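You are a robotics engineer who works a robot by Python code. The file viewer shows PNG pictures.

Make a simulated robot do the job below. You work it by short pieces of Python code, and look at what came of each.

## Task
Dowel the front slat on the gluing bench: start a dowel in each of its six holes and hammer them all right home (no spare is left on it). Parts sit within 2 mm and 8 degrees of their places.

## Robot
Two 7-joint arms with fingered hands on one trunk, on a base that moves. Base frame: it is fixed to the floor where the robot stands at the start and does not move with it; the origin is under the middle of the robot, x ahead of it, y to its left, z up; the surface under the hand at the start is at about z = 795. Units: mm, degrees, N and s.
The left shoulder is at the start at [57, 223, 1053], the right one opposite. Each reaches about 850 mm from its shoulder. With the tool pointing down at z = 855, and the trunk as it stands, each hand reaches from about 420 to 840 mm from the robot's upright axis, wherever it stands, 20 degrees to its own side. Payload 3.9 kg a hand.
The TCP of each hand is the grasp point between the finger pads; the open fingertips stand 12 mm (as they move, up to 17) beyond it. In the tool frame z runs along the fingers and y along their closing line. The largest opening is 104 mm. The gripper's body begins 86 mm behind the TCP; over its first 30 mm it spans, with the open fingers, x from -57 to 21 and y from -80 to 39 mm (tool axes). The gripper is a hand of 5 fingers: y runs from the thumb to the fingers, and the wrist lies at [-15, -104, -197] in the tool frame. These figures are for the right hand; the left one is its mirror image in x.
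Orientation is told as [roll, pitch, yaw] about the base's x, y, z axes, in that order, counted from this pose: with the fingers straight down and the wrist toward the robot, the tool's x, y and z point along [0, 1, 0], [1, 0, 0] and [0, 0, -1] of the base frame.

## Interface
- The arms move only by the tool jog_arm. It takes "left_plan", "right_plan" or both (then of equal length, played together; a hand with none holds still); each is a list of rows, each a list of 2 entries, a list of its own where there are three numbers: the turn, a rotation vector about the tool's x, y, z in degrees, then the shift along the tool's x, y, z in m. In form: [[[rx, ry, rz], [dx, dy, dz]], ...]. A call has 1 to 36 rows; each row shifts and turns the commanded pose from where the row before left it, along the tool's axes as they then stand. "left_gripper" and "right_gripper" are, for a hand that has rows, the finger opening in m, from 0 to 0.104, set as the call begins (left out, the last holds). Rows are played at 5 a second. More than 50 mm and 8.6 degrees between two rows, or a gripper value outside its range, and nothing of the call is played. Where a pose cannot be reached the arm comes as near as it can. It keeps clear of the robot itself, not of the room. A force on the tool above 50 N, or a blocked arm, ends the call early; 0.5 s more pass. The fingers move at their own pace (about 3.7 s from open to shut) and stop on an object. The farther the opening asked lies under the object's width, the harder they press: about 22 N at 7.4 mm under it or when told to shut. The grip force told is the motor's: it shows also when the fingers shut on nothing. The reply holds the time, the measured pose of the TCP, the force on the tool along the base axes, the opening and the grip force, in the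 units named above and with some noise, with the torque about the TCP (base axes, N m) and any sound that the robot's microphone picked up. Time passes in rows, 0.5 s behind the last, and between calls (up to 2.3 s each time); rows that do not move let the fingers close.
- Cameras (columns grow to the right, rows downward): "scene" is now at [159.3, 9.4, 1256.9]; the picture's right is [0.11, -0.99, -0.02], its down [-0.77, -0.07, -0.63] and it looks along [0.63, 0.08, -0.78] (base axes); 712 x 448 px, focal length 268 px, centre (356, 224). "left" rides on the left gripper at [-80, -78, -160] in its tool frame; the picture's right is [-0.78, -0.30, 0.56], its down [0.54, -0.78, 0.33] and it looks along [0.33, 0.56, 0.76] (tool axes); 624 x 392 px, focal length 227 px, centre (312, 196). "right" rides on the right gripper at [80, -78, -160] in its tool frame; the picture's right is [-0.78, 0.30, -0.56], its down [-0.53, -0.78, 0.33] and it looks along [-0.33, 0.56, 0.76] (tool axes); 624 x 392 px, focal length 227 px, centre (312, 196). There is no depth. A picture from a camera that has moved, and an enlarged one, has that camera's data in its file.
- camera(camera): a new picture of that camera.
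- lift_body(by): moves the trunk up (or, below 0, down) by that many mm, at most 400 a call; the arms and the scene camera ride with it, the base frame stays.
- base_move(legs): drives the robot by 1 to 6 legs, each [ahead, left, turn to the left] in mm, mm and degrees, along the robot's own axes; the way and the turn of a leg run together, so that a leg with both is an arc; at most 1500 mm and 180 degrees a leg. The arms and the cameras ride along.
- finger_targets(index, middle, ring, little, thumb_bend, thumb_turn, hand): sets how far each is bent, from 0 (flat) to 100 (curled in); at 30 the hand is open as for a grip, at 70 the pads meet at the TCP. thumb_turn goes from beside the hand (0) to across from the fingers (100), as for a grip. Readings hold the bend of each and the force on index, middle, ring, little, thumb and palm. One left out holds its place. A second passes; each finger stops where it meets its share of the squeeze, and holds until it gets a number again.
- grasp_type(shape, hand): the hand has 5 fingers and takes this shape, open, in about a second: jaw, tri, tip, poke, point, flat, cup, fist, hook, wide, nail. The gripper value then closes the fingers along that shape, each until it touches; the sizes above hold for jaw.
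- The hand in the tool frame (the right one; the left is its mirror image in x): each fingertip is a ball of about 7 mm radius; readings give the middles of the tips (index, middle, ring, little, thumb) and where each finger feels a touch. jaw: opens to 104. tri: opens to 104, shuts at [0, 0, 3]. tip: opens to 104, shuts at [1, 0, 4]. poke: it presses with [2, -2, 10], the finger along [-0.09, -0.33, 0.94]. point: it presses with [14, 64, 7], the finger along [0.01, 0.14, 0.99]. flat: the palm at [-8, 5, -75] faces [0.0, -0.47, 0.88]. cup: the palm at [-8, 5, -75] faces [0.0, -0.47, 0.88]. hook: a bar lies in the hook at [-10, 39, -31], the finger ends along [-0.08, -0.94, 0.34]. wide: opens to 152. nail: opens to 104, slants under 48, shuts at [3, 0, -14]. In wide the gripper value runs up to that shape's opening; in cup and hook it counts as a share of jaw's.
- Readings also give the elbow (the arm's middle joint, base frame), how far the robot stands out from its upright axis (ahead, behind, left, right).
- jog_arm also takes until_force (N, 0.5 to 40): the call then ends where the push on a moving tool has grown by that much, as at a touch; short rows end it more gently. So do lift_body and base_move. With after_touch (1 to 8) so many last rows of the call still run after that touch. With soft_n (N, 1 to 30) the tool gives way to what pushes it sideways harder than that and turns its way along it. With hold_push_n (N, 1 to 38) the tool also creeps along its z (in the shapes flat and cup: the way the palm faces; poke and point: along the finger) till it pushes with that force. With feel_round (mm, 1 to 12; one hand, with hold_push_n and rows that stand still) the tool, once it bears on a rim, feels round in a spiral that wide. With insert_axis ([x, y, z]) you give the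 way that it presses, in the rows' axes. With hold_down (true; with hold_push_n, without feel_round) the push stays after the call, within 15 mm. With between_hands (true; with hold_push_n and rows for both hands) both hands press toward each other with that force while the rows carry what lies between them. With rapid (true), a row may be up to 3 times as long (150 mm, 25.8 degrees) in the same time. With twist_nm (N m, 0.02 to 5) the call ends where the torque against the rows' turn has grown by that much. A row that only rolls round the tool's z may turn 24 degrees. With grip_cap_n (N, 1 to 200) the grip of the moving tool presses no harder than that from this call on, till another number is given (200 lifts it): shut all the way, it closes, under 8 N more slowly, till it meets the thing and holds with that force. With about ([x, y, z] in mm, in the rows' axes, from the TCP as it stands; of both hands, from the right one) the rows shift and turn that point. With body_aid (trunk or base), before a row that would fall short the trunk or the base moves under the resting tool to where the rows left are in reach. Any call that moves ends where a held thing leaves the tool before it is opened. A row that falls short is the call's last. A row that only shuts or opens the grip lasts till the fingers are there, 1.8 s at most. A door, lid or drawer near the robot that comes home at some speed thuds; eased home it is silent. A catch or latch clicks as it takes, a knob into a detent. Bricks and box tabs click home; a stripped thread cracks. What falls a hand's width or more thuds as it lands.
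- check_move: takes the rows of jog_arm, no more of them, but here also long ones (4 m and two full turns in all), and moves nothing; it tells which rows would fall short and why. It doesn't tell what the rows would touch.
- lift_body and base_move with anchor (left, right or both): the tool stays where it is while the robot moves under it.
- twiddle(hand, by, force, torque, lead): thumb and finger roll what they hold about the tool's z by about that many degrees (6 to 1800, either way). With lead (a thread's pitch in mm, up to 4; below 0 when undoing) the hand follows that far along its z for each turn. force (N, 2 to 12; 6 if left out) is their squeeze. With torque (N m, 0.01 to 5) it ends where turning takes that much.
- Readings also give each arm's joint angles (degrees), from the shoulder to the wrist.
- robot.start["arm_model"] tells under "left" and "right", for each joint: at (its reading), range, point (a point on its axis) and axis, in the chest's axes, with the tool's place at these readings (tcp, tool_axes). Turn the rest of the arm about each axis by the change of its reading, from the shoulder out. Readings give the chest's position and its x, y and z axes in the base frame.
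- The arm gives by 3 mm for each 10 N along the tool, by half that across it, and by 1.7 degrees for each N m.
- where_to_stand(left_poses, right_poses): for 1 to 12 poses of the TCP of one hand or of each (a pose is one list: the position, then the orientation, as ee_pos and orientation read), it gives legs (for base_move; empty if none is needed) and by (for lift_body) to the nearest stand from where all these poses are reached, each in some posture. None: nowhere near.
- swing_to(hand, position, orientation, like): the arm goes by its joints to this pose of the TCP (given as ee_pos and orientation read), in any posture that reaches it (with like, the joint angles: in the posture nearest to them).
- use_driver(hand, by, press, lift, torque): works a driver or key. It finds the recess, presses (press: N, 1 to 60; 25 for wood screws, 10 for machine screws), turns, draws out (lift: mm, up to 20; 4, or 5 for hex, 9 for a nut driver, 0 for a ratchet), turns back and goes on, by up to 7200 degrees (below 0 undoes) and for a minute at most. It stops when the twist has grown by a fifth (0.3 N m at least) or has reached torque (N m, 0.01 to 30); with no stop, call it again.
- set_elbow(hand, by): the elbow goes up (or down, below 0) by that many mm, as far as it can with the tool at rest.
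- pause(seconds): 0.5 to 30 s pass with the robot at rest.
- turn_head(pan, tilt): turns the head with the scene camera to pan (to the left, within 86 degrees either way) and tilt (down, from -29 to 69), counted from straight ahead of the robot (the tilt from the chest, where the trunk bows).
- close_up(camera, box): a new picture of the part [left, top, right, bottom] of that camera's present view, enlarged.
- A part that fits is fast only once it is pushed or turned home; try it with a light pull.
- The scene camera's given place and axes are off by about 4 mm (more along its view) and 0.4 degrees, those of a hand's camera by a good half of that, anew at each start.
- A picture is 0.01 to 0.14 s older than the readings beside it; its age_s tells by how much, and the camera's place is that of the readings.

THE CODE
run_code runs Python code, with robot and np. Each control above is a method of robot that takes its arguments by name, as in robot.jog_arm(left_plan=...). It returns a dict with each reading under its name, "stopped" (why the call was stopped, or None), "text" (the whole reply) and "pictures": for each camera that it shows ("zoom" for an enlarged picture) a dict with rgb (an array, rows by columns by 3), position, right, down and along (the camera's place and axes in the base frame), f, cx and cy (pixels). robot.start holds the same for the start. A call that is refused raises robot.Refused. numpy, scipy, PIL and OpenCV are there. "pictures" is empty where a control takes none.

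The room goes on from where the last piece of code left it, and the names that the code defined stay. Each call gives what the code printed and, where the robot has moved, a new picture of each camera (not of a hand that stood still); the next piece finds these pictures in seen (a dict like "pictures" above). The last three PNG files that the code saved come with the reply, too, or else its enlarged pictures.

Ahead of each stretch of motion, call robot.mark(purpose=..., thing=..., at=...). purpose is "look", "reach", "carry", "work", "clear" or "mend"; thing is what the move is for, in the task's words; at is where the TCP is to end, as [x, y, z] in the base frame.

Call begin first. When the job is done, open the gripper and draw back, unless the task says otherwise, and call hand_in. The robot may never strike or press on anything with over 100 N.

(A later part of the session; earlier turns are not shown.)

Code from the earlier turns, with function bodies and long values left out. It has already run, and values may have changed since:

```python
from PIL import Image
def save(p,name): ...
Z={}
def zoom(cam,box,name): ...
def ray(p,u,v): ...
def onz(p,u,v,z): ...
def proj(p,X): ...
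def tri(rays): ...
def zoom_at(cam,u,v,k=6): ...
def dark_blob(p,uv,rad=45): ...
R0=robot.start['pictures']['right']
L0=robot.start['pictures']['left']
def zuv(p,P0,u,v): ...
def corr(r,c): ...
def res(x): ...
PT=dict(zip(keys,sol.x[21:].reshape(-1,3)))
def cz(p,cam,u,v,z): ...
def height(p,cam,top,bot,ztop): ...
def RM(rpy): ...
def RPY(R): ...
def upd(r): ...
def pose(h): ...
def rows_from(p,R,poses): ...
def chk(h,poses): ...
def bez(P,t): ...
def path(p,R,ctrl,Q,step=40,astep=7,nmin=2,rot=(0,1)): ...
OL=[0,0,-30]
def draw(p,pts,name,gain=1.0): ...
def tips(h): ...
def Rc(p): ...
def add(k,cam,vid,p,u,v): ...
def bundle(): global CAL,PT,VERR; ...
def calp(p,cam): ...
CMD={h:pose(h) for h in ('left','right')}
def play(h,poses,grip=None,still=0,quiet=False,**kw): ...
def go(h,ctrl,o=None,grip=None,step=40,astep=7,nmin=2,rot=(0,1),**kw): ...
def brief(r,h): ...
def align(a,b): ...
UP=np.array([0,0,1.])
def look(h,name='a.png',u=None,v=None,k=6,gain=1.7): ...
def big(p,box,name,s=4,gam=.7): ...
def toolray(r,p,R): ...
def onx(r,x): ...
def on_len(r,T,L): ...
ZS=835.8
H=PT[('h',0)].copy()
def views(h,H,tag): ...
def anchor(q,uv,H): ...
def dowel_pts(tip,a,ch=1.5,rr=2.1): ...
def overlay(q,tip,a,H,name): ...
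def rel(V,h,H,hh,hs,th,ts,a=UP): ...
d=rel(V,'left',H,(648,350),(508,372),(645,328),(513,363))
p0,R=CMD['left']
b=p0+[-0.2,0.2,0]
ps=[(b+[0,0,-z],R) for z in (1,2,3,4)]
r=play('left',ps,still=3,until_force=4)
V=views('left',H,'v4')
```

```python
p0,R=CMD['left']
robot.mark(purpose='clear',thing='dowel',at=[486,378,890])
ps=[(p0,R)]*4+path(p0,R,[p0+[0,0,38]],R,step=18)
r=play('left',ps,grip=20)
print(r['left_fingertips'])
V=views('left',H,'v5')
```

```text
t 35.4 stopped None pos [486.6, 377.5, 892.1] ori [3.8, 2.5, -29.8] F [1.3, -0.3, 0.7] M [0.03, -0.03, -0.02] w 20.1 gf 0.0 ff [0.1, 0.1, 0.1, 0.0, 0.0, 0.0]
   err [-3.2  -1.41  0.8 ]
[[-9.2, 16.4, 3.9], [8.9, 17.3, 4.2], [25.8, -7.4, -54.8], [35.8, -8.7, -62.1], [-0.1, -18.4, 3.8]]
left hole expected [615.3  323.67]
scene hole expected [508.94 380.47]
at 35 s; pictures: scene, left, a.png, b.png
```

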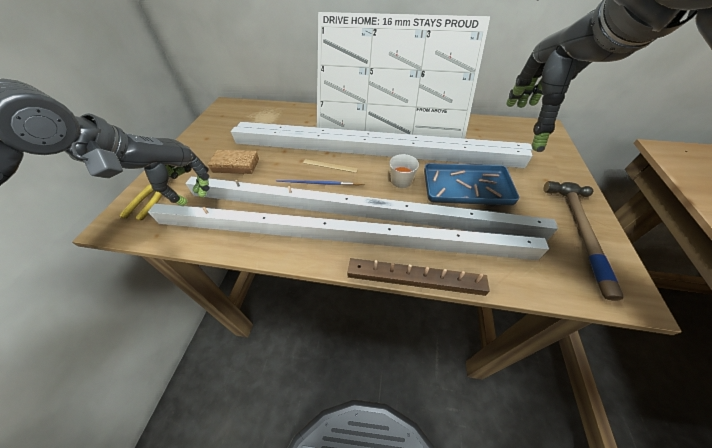

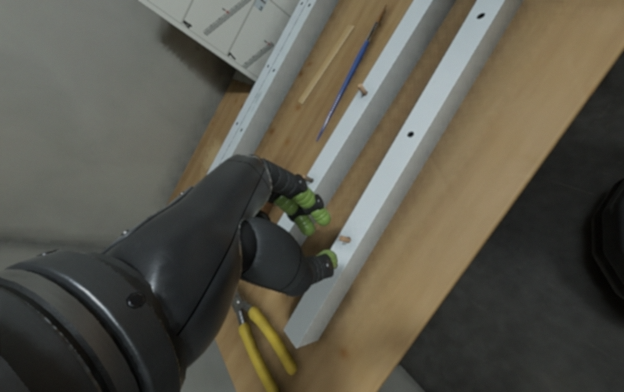

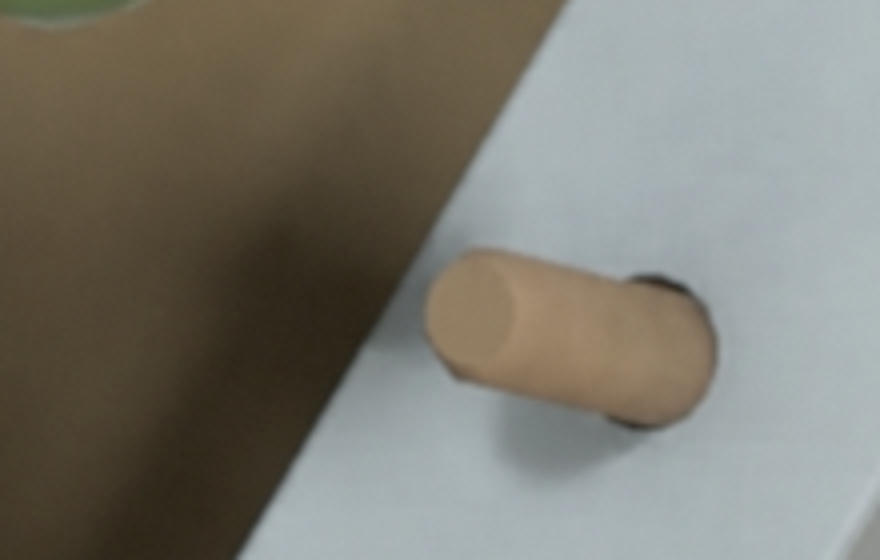

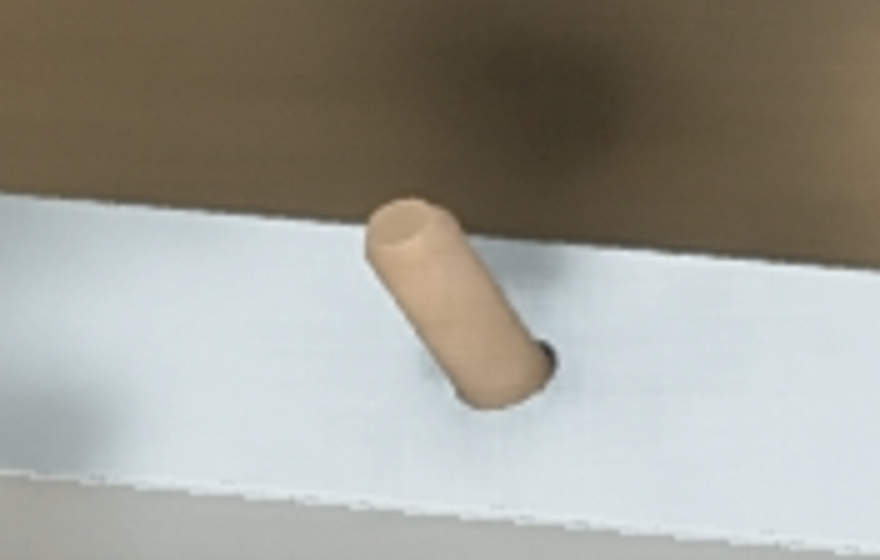

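```python
d=rel(V,'left',H,(650,350),(507,372),(470,313),(401,223),a=-UP)
qb=anchor(V['scene'],(507,372),H); print(tri([(H,UP),ray(qb,401,223)])[0]-H)
qa=anchor(V['left'],(650,350),H); print(tri([(H,UP),ray(qa,470,313)])[0]-H)
z=zoom_at('left',362,91); big(z,(242,146,382,246),'a.png',s=6); Z['ref']=z
z=zoom_at('scene',264,188); big(z,(156,160,556,290),'b.png',s=3); Z['refs']=z
```

```text
tip-hole [ 0.06  0.36 15.34] [0.04237226463024061, 0.04237226463021941] angle 26.751023656474526 hole by hand [489.12 373.77 835.8 ] by scene [491.93 374.18 835.8 ]
[-0.09  0.08 15.56]
[-0.05  0.14 15.71]
at 35 s; pictures: a.png, b.png
```

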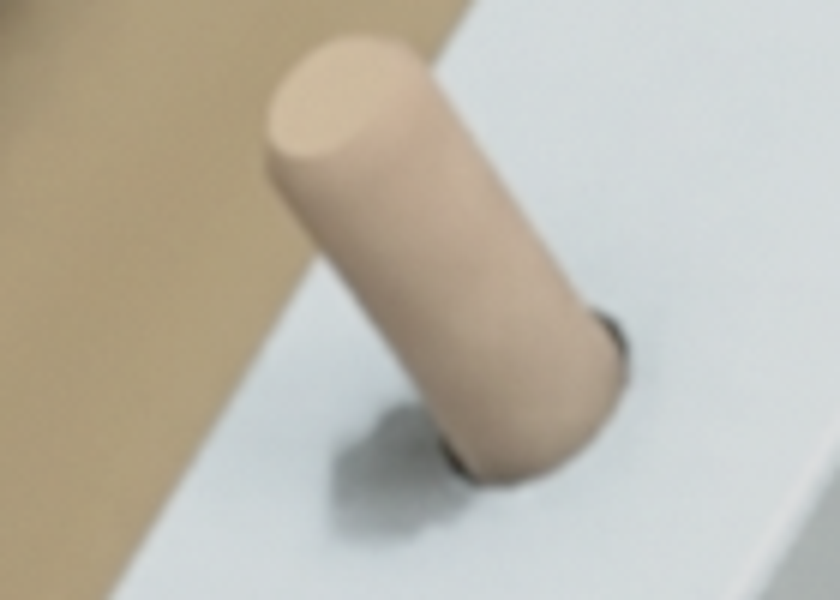

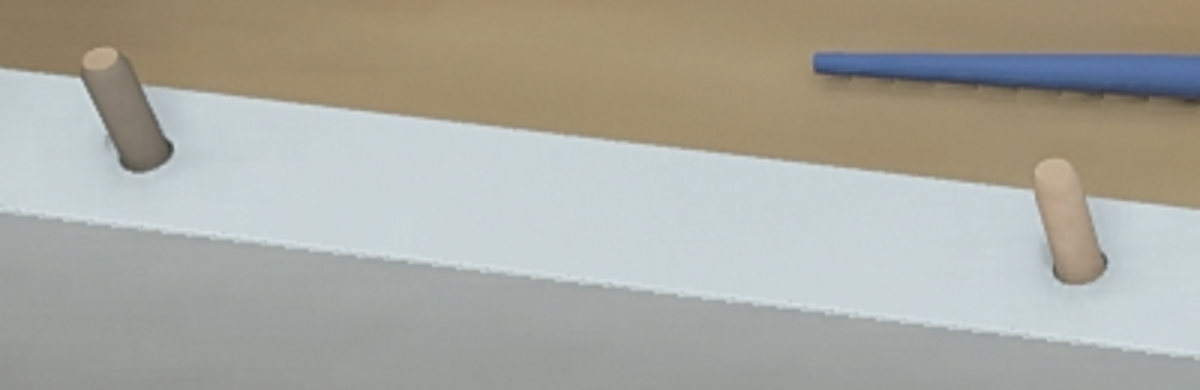

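```python
def rack_tops(show='b.png'):
    z=zoom_at('scene',420,272,k=5); draw(z,[],show,1.0); return calp(z,'scene')
biasR=np.array([-2.2,0.2,-0.85])
D=np.array([406.8,15.5,841.0]); Q=RM(OL); g=D-Q@np.array([0.3,4.5,-4.8])
robot.mark(purpose='reach',thing='dowel',at=[float(x) for x in g])
g=g-biasR; p0=CMD['left'][0]
r=go('left',[p0+[-25,-60,12],g+[0,15,75],g+[0,0,50],g],Q,still=1)
def lookbig(h,name='a.png'):
    z=zoom_at(h,322 if h=='left' else 302,228,k=6); pp,R=pose(h); q=calp(z,h); draw(q,[tips(h)[0],tips(h)[1],tips(h)[4],pp+R@[0,4.5,-4.8],pp+R@[0,4.5,21.2]],name,1.5 if h=='left' else 1.1); return q
ql=lookbig('left'); Z['l12']=zoom_at('left',430,100,k=4); draw(Z['l12'],[],'b.png',1.4)
```

```text
t 39.2 stopped None pos [403.4, 16.7, 835.8] ori [0.2, 0.0, -29.8] F [0.0, -0.6, -0.4] M [0.01, 0.01, 0.01] w 20.1 gf 0.1 ff [0.1, 0.1, 0.0, 0.0, 0.0, 0.0]
   err [-1.55 -0.59 -1.25]
at 39 s; pictures: scene, left, a.png, b.png
```

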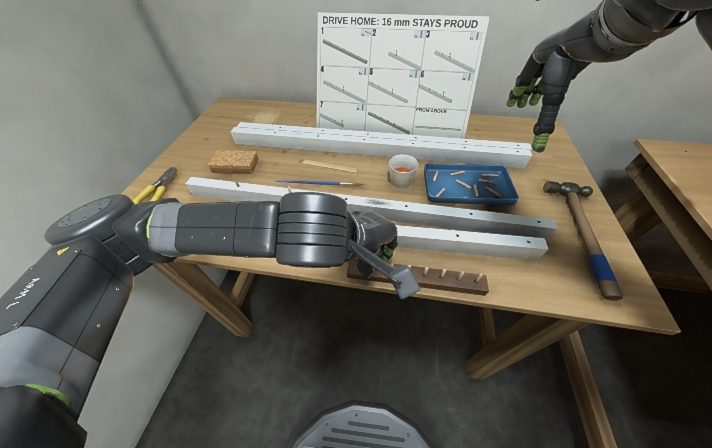

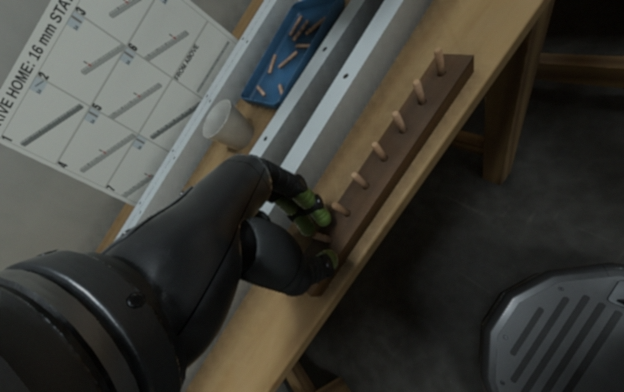

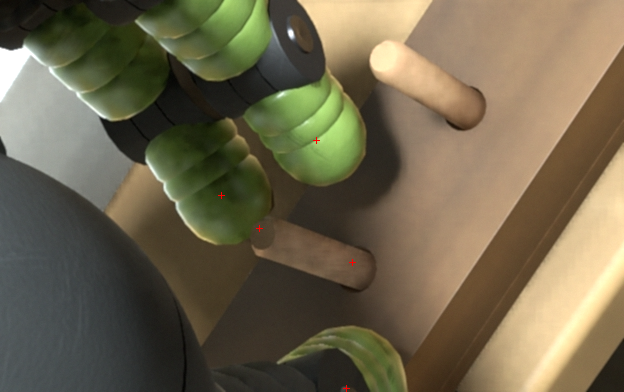

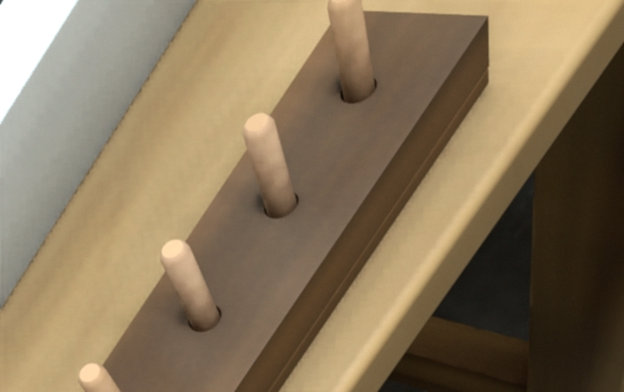

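```python
p,R=pose('left'); q7=calp(Z['l12'],'left')
for z in (840,841,842):
    A=onz(ql,262,233,z); Bs=[onz(ql,384,58,z)]+[onz(q7,*uv,z) for uv in [(91,373),(174,249),(259,122)]]
    print(z,[round(float(np.linalg.norm(b-A)),2) for b in Bs],A,R.T@(A-p))
r=play('left',[],grip=0,still=6,grip_cap_n=5)
print(r['left_fingertips'])
ql=lookbig('left')
```

```text
840 [29.9, 89.77, 119.63, 149.74] [406.97  14.84 840.  ] [ 0.17  4.02 -4.2 ]
841 [29.71, 89.2, 118.87, 148.79] [406.27  14.65 841.  ] [-0.34  3.51 -5.2 ]
842 [29.52, 88.63, 118.1, 147.83] [405.57  14.45 842.  ] [-0.85  3.   -6.2 ]
t 41.5 stopped None pos [403.4, 16.7, 835.9] ori [0.2, 0.0, -29.8] F [1.1, 0.0, 1.1] M [0.01, -0.03, 0.01] w 0.1 gf 5.0 ff [0.0, 0.0, 0.1, 0.0, 0.1, 0.1]
    left_mean force : [-0.18, 0.29, 0.21]
   err [-1.55 -0.59 -1.15]
[[-8.8, 5.5, 4.3], [9.4, 3.9, 4.1], [24.9, -6.2, -60.4], [35.9, -6.6, -67.0], [-0.7, -2.5, 1.9]]
at 42 s; pictures: scene, left, a.png
```

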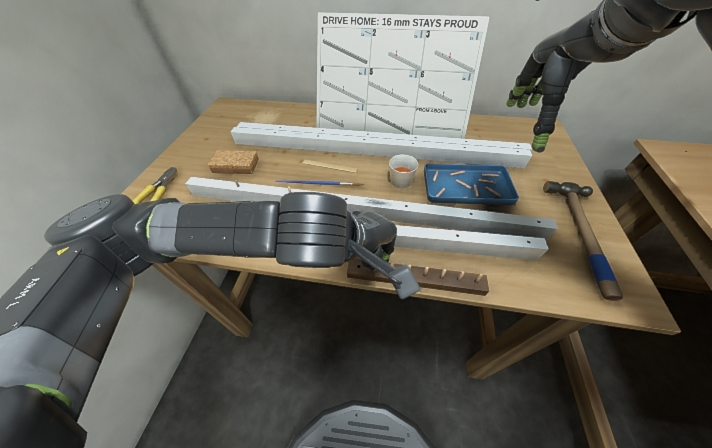

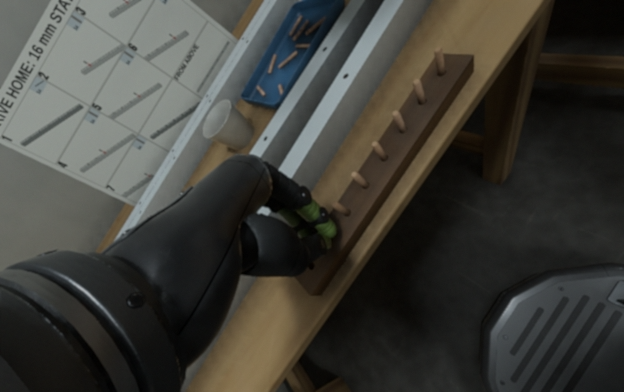

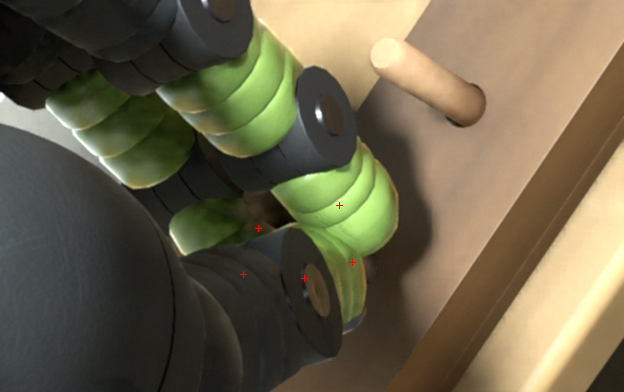

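```python
big(ql,(200,150,420,290),'c.png',gam=.5)
p,R=CMD['left']
robot.mark(purpose='carry',thing='dowel',at=[484,253,875])
r=go('left',[p+[0,0,9]],step=6)
print(r['left_fingertips'])
ql=lookbig('left'); big(ql,(200,150,420,290),'b.png',gam=.5)
```

```text
t 42.7 stopped None pos [404.3, 17.1, 845.7] ori [0.2, 0.0, -29.8] F [0.0, 0.0, 0.5] M [0.05, 0.0, -0.02] w 0.1 gf 5.2 ff [0.1, 0.0, 0.0, 0.0, 0.1, 0.0]
   err [-0.65 -0.19 -0.35]
[[-8.8, 5.5, 4.3], [8.9, 4.2, 3.2], [24.9, -6.2, -60.4], [36.4, -6.7, -66.5], [-0.7, -2.5, 1.9]]
at 43 s; pictures: scene, left, c.png, a.png, b.png
```

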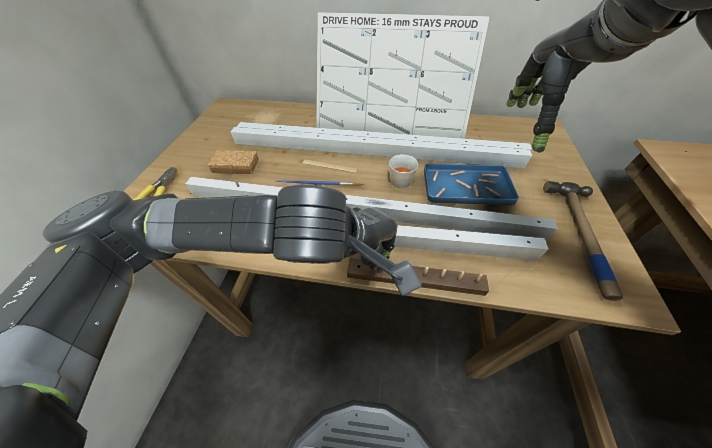

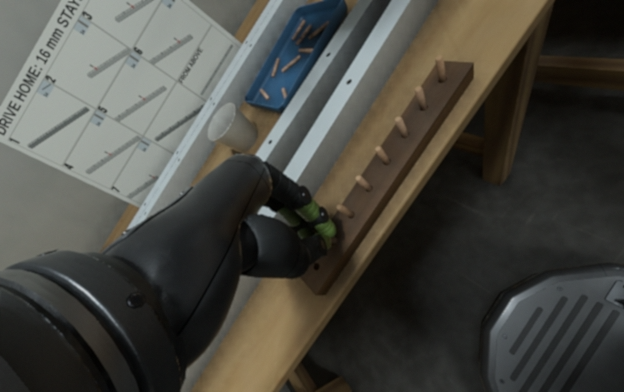

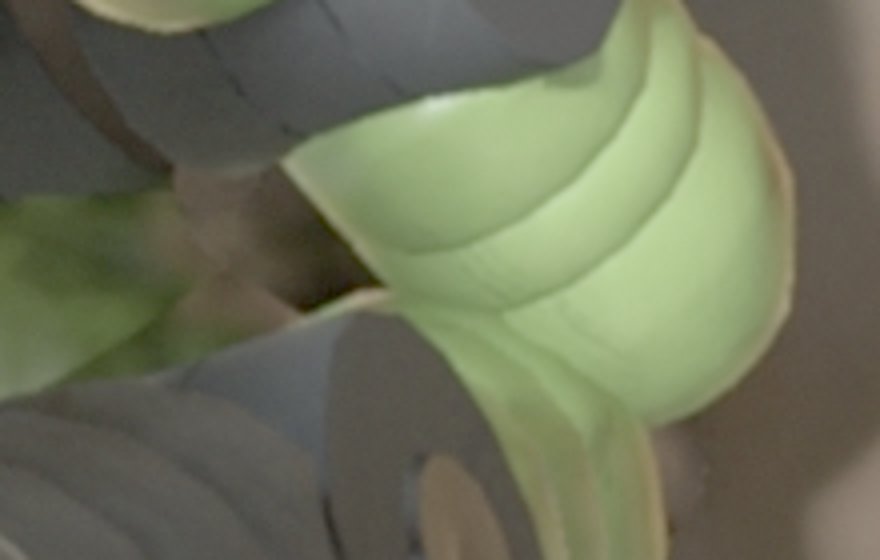

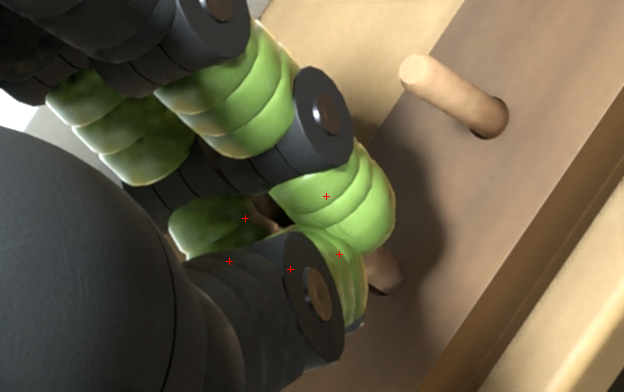

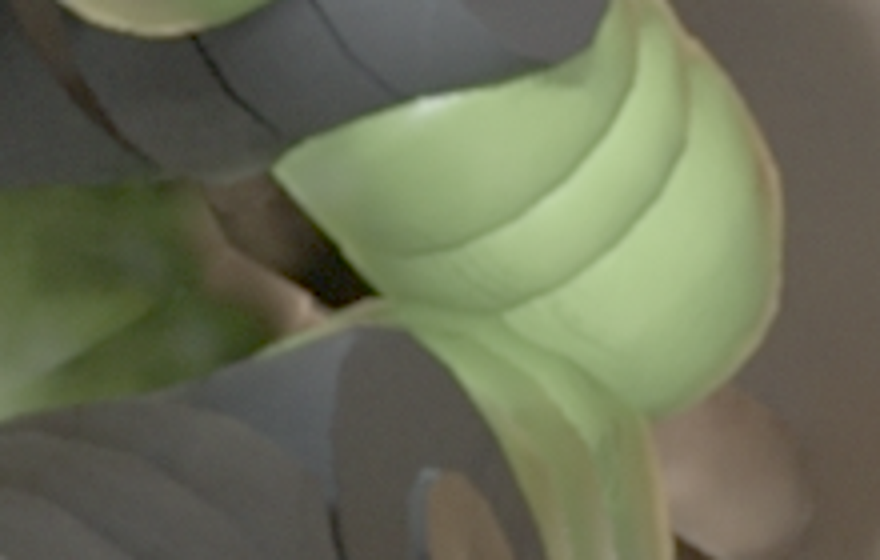

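```python
p,R=CMD['left']
robot.mark(purpose='mend',thing='dowel',at=[404,17,833])
r=go('left',[p+[0,0,-12.3]+R@np.array([0,-1.0,0])],step=6)
ql=lookbig('left'); big(ql,(200,150,420,290),'b.png',gam=.5); print(r['left_fingertips'])
```

```text
t 43.9 stopped None pos [402.3, 17.3, 833.9] ori [0.2, 0.0, -29.8] F [0.2, -0.4, 0.1] M [0.0, 0.0, 0.0] w 0.1 gf 2.7 ff [0.0, 0.0, 0.0, 0.0, 0.0, 0.0]
   err [-1.79 -0.49  0.15]
[[-8.8, 5.5, 4.3], [10.8, 3.8, 4.2], [24.9, -6.2, -60.4], [36.4, -6.7, -66.5], [-1.3, -3.4, 1.6]]
at 44 s; pictures: scene, left, a.png, b.png
```

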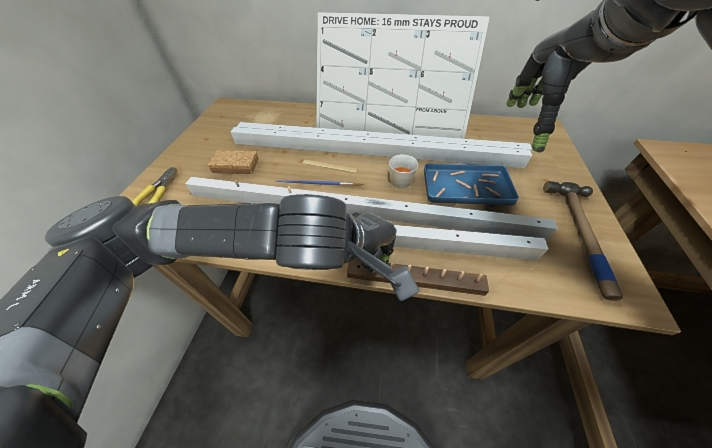

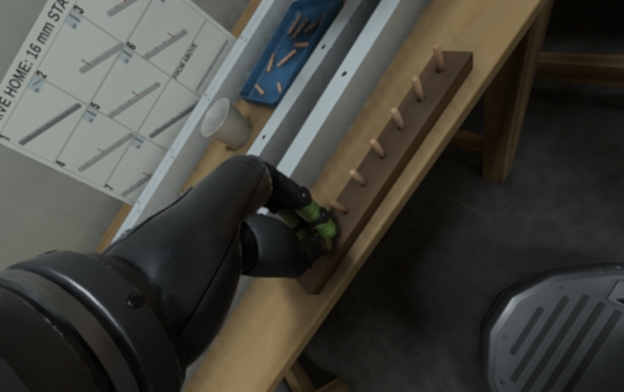

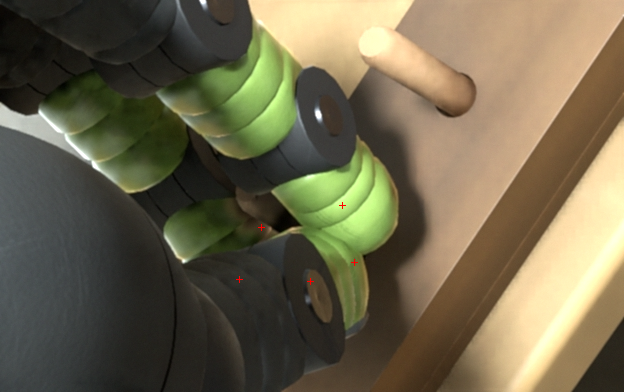

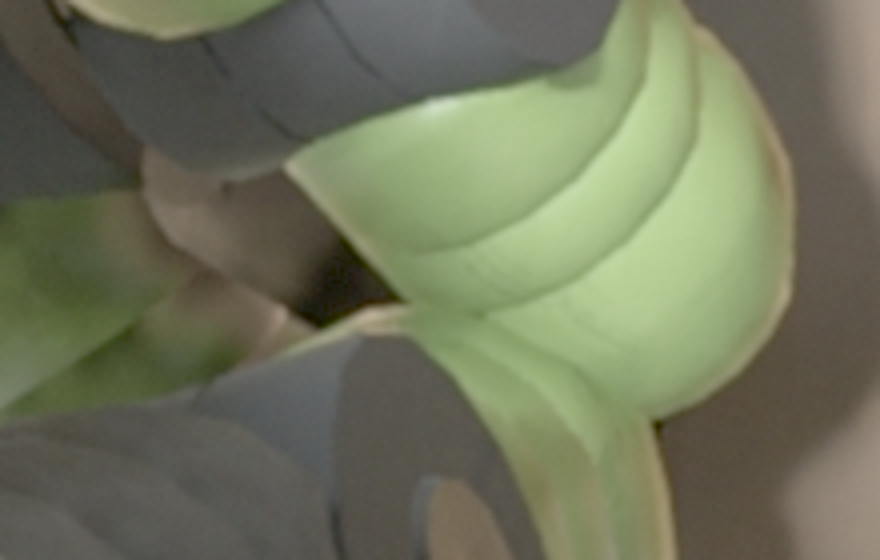

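```python
p,R=CMD['left']
robot.mark(purpose='carry',thing='dowel',at=[484,253,875])
r=go('left',[p+[0,0,22],p+[3,6,42]],step=12)
print(r['left_fingertips'])
def inhand(h):
    z=zoom_at(h,322 if h=='left' else 302,228,k=6); q=calp(z,h); box=(215,170,435,310) if h=='left' else (189,170,409,310); big(z,box,'a.png',gam=.6)
    q['f']*=4; q['cx']=(q['cx']-box[0])*4; q['cy']=(q['cy']-box[1])*4; q['rgb']=np.array(Image.open('a.png')); return q
ql=inhand('left')
```

```text
t 45.5 stopped None pos [405.4, 23.0, 875.4] ori [0.2, 0.0, -29.8] F [-0.1, -0.2, -0.4] M [0.02, 0.01, -0.03] w 0.1 gf 3.0 ff [0.1, 0.0, 0.0, 0.0, 0.1, 0.1]
   err [-1.69 -0.79 -0.35]
[[-8.8, 5.5, 4.3], [9.7, 4.0, 4.3], [24.9, -6.2, -60.4], [36.4, -6.7, -66.5], [-1.3, -3.4, 1.6]]
at 46 s; pictures: scene, left, a.png
```

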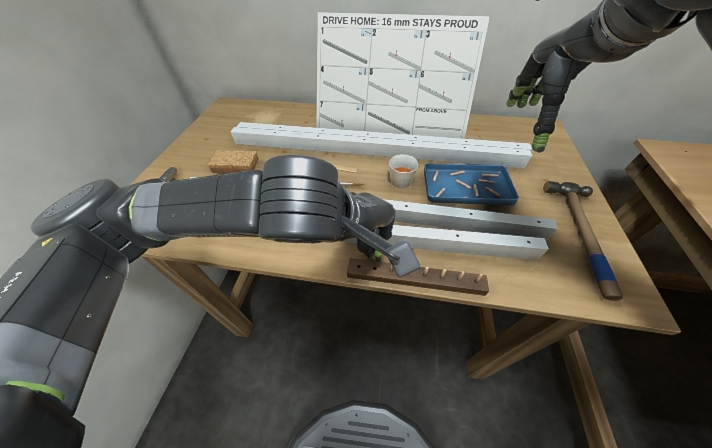

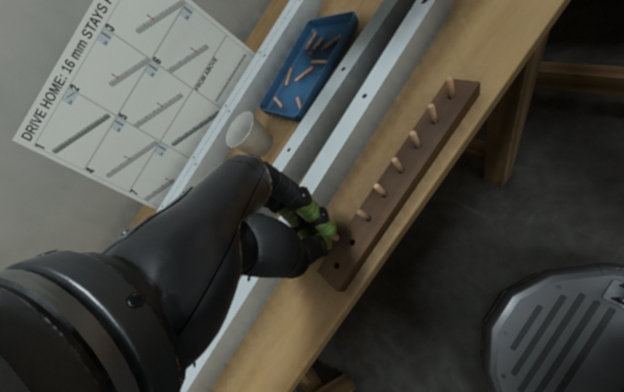

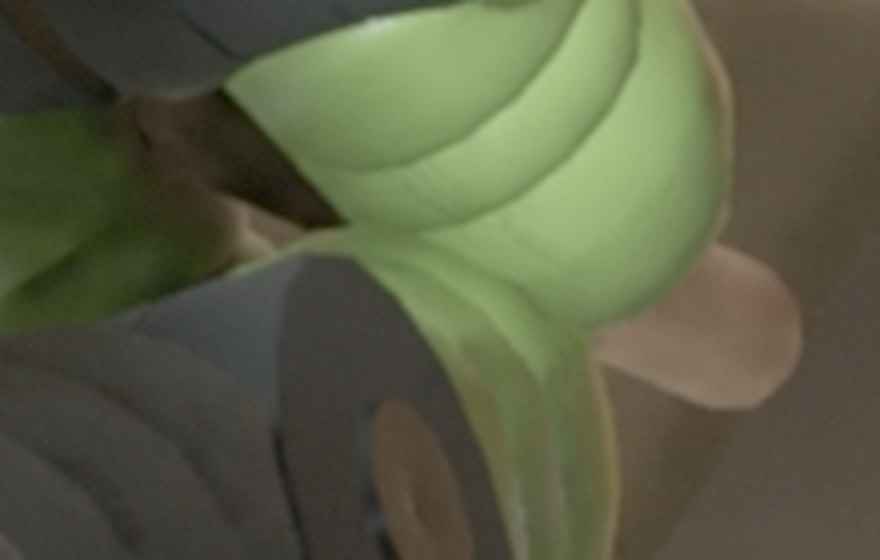

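```python
Image.open('a.png').save('b.png')
r=upd(robot.pause(seconds=0.5)); brief(r,'left'); print(r['left_fingertips'])
ql=inhand('left')
def dowel_in_hand(h,q,top,low,x=0.0):
    p,R=pose(h); T=onx(toolray(ray(q,*top),p,R),x); E=on_len(toolray(ray(q,*low),p,R),T,40); ax=(E-T)/40
    print('top',T,'tip',E,'ax',ax,np.degrees(np.arccos(ax[2]))); overlay(q,p+R@E,-R@ax,p+R@E,'c.png'); return T,E,ax
T,tipT,ax=dowel_in_hand('left',ql,(178,100),(758,345),-0.8)
```

```text
t 46.0 stopped None pos [405.4, 23.0, 875.5] ori [0.2, 0.0, -29.8] F [0.7, -0.5, -0.5] M [0.0, -0.04, -0.01] w 0.1 gf 3.4 ff [0.0, 0.0, 0.1, 0.1, 0.0, 0.0]
    left_mean force : [0.31, -0.02, -0.11]
[[-8.8, 5.5, 4.3], [9.7, 4.0, 4.3], [24.9, -6.2, -60.4], [36.4, -6.7, -66.5], [-1.3, -3.4, 1.6]]
top [-0.8   9.5  -4.69] tip [-2.07  7.49 35.24] ax [-0.03 -0.05  1.  ] 3.4030641361052933
at 46 s; pictures: scene, b.png, a.png, c.png
```

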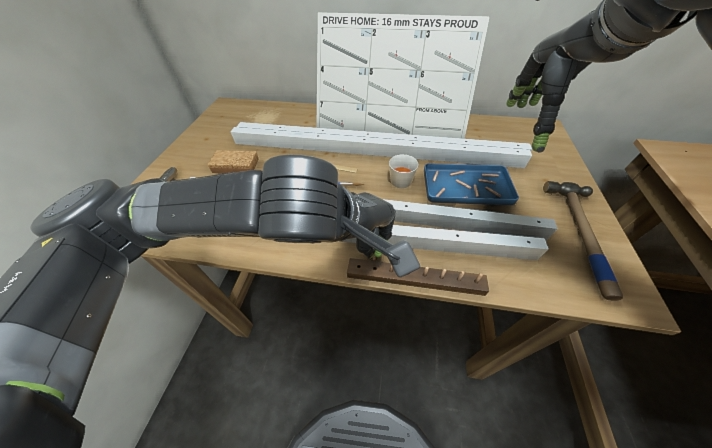

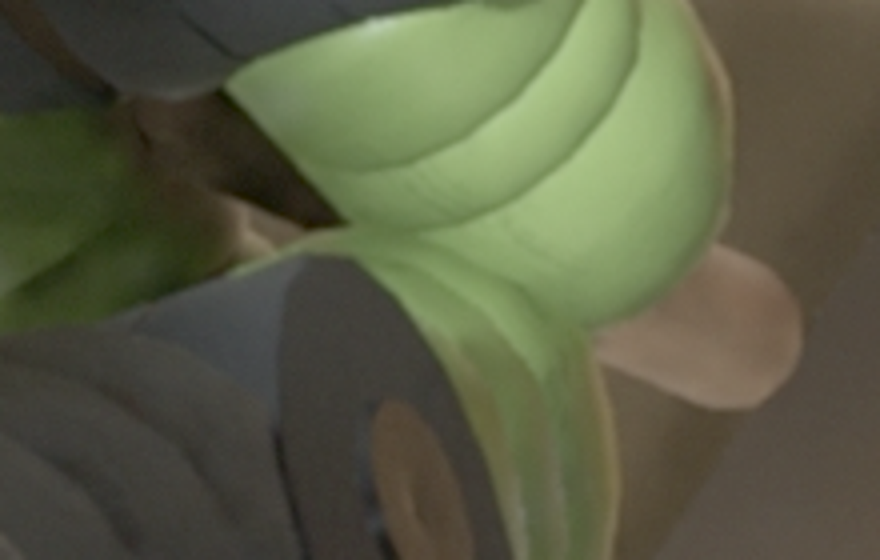

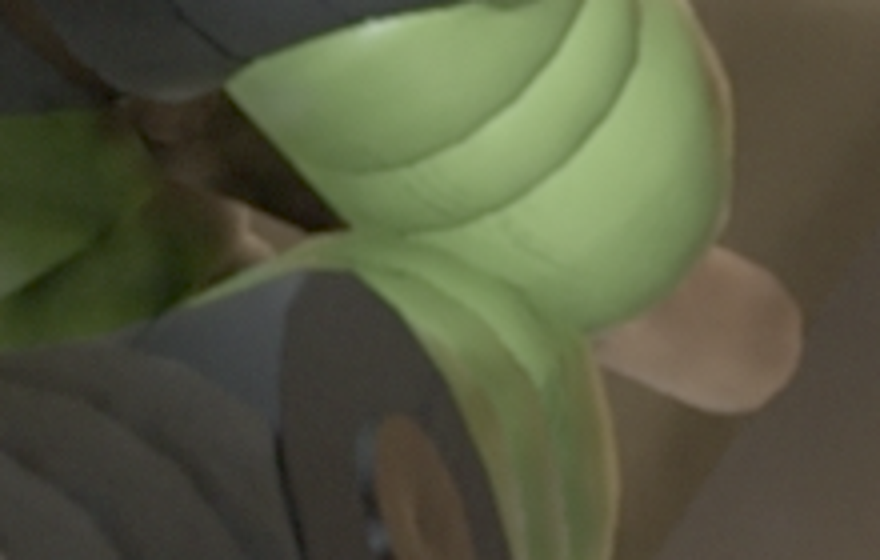

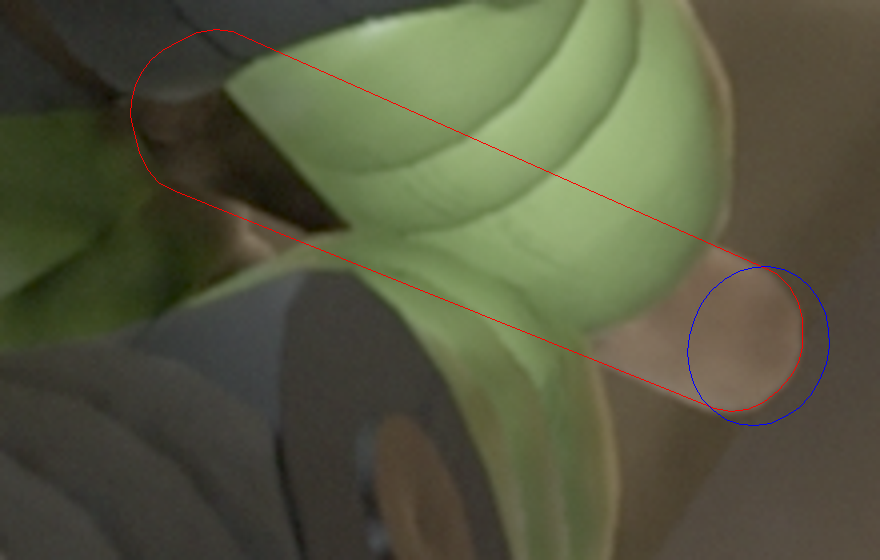

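```python
MNT={'left':(np.array([-80,-78,-160.]),RM(robot.start['left_orientation']).T@Rc(L0)),'right':(np.array([80,-78,-160.]),RM(robot.start['right_orientation']).T@Rc(R0))}
def toolcam(q,h):
    "the picture q with its camera placed in the tool frame"
    q=dict(q); q['position']=MNT[h][0]; q['right'],q['down'],q['along']=MNT[h][1].T; return calp(q,h)
qt=toolcam(Z['l15'],'left'); print('first dowel top',onz(qt,256,178,-7.5),'tip',onz(qt,403,213.5,32.4))
def dowel_in_hand(h,q,top,low,x=0.0):
    qt=toolcam(q,h); T=onx(ray(qt,*top),x); E=on_len(ray(qt,*low),T,40); ax=(E-T)/40
    print('top',T,'tip',E,'ax',ax,np.degrees(np.arccos(ax[2]))); overlay(qt,E,-ax,E,'c.png'); return T,E,ax
XT=onz(qt,256,178,-7.5)[0]
T,tipT,ax=dowel_in_hand('left',ql,(178,100),(758,345),XT+0.5)
R1=RM([0,0,-45]); Q=align(R1@ax,-UP)@R1; H=PT[('h',1)].copy(); H[2]=ZS
bias=np.array([-2.8,-0.8,0.3])
g=H+[0,0,4]-Q@tipT-bias; print(g,RPY(Q))
p0=CMD['left'][0]
r=go('left',[p0+[20,30,30],g+[0,-25,40],g+[0,0,20],g],Q,step=38,still=1)
V=views('left',H,'w0')
```

```text
first dowel top [-0.03  4.97 -7.5 ] tip [-2.7   6.65 32.4 ]
top [ 0.47  9.37 -3.52] tip [-0.94  7.22 36.4 ] ax [-0.04 -0.05  1.  ] 3.687998915627744
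[485.09 256.78 875.47] [  2.01  -3.09 -45.05]
t 48.9 stopped None pos [482.8, 256.3, 874.9] ori [2.2, -3.2, -44.8] F [-1.2, -0.7, -0.7] M [0.0, 0.02, 0.01] w 0.1 gf 2.9 ff [0.0, 0.0, 0.0, 0.0, 0.1, 0.0]
   err [-2.29 -0.48 -0.57]
left hole expected [636.39 365.71]
scene hole expected [486.79 376.  ]
at 49 s; pictures: scene, left, c.png, a.png, b.png
```

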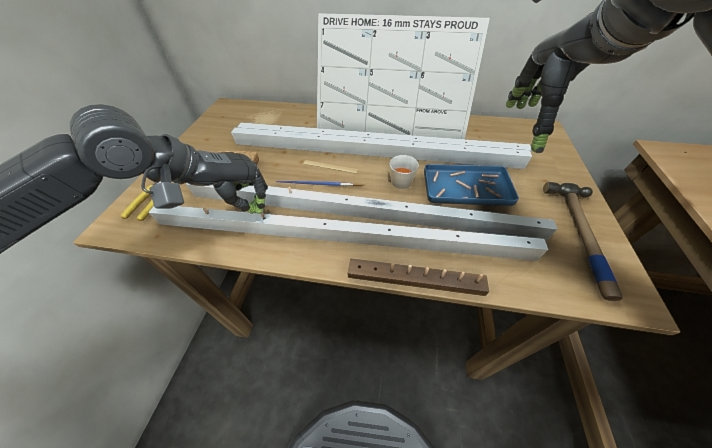

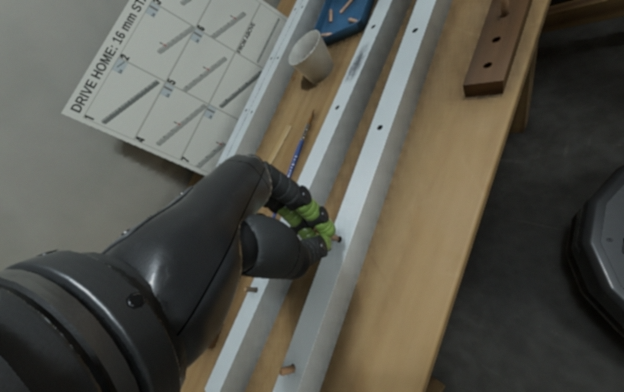

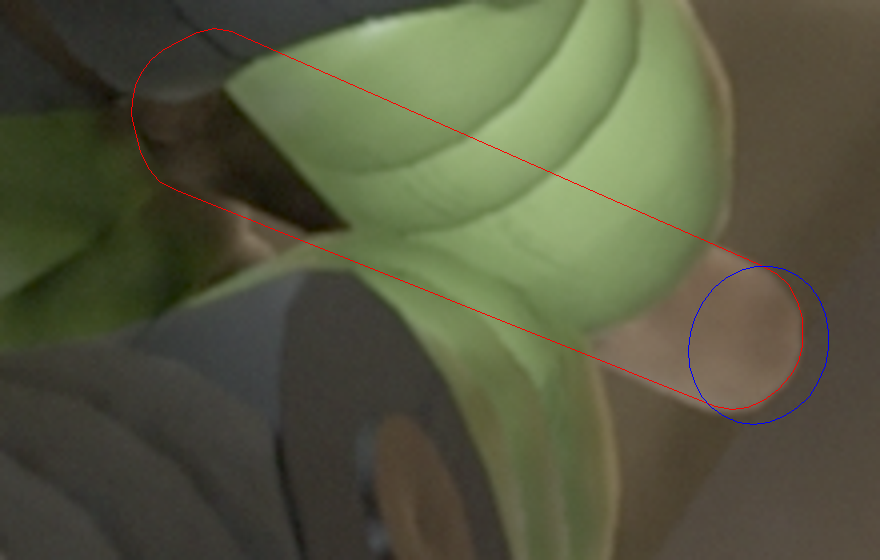

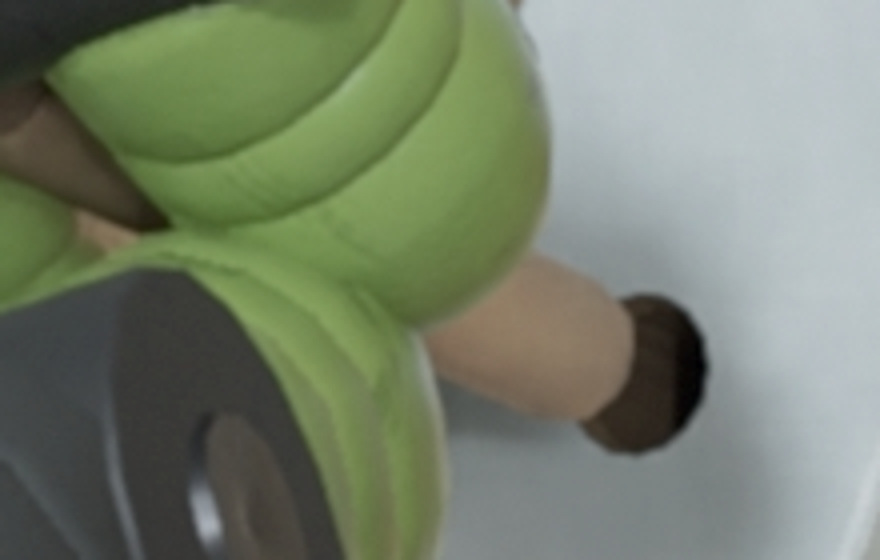

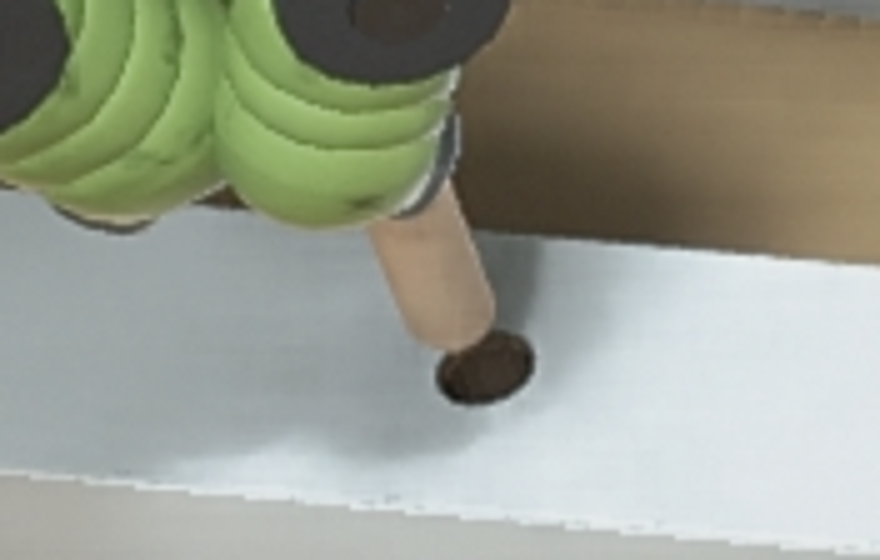

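```python
d=rel(V,'left',H,(640,373),(485,366),(590,356),(457,327))
```

```text
tip-hole [-0.83  0.18  5.1 ] [0.020334585975959902, 0.0203345859760869] angle 25.838951772585805 hole by hand [488.72 249.95 835.8 ] by scene [489.89 250.11 835.8 ]
at 49 s; pictures: a.png, b.png
```

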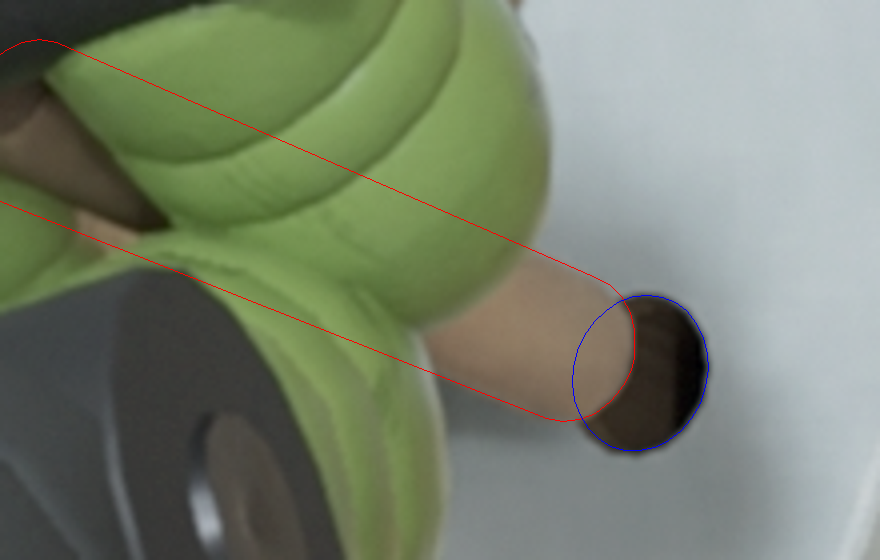

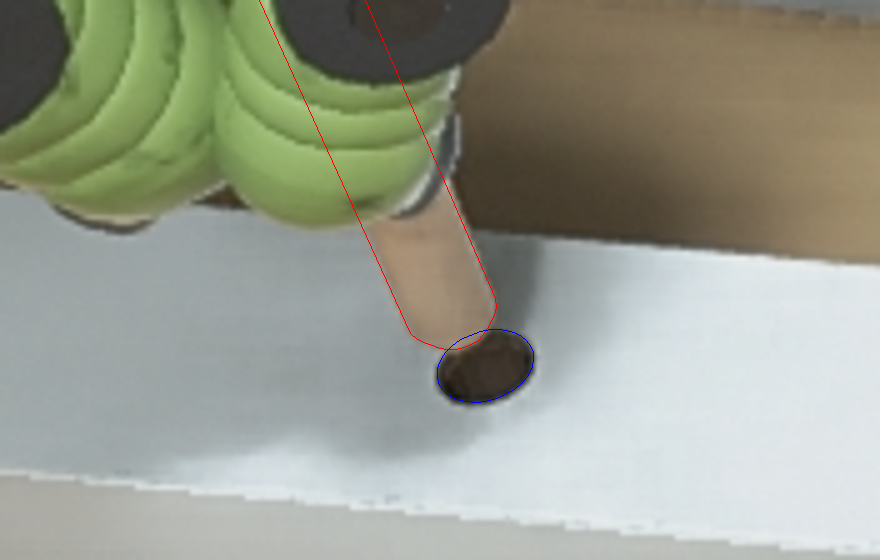

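```python
p0,R=CMD['left']; b=p0-d; MOUTH=b.copy()
robot.mark(purpose='work',thing='dowel',at=[float(x) for x in b+bias-[0,0,20]])
ps=[(b+[0,0,z],R) for z in (3.5,2,0.7,-0.5,-2,-4,-6)]
r=play('left',ps,still=1,until_force=4)
V=views('left',H,'w1')
```

```text
t 50.7 stopped None pos [482.8, 258.0, 865.0] ori [2.2, -3.2, -44.8] F [-1.4, 0.0, 0.4] M [0.02, 0.02, 0.01] w 0.1 gf 3.4 ff [0.0, 0.0, 0.0, 0.0, 0.0, 0.0]
   err [-3.12  1.41  0.63]
left hole expected [653.18 369.46]
scene hole expected [486.43 379.62]
at 51 s; pictures: scene, left, a.png, b.png
```

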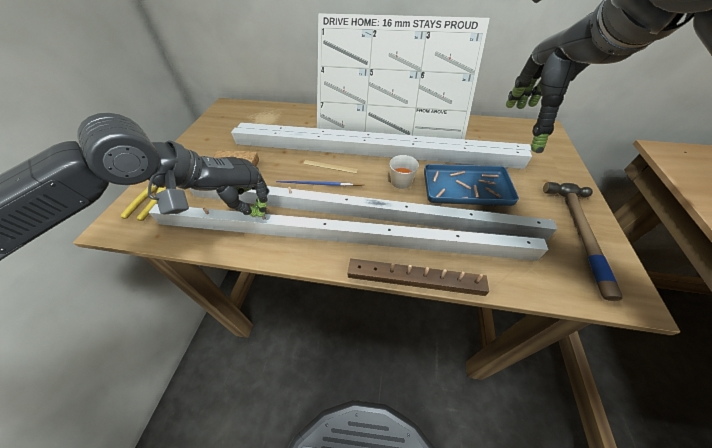

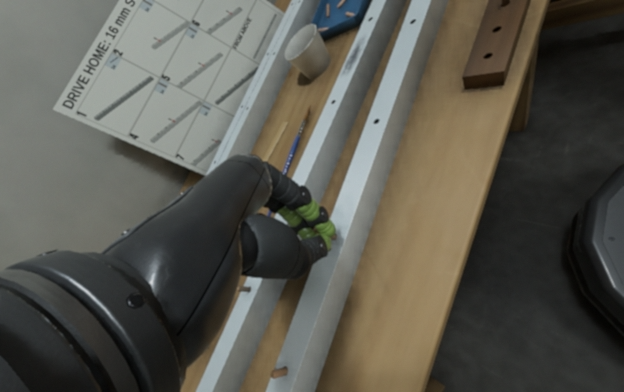

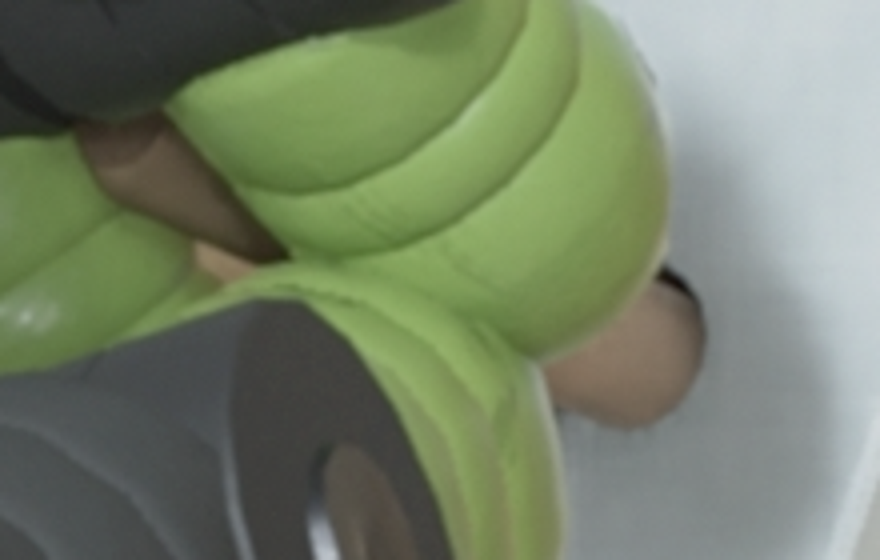

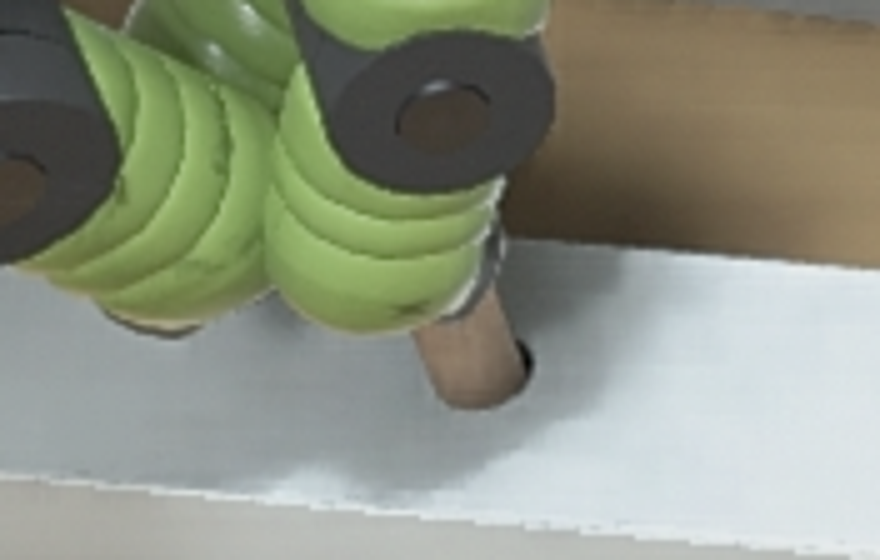

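```python
b=MOUTH+[0.3,-0.6,0]
ps=[(b+[0,0,-z],R) for z in (7.5,9.5,11.5,13.5,15,16.5,18,19,20)]
r=play('left',ps,still=3,until_force=4)
V=views('left',H,'w2'); Image.open('a.png').save('c.png'); ql=inhand('left')
```

```text
t 53.3 stopped None pos [483.2, 255.2, 849.7] ori [2.2, -3.2, -44.8] F [-0.6, -0.2, 0.8] M [0.0, 0.01, 0.02] w 0.1 gf 3.6 ff [0.0, 0.1, 0.0, 0.0, 0.0, 0.0]
    left_mean force : [-0.26, 0.24, 0.62]
   err [-3.02 -0.79 -0.67]
left hole expected [675.38 379.82]
scene hole expected [487.16 375.92]
at 53 s; pictures: scene, left, b.png, c.png, a.png
```

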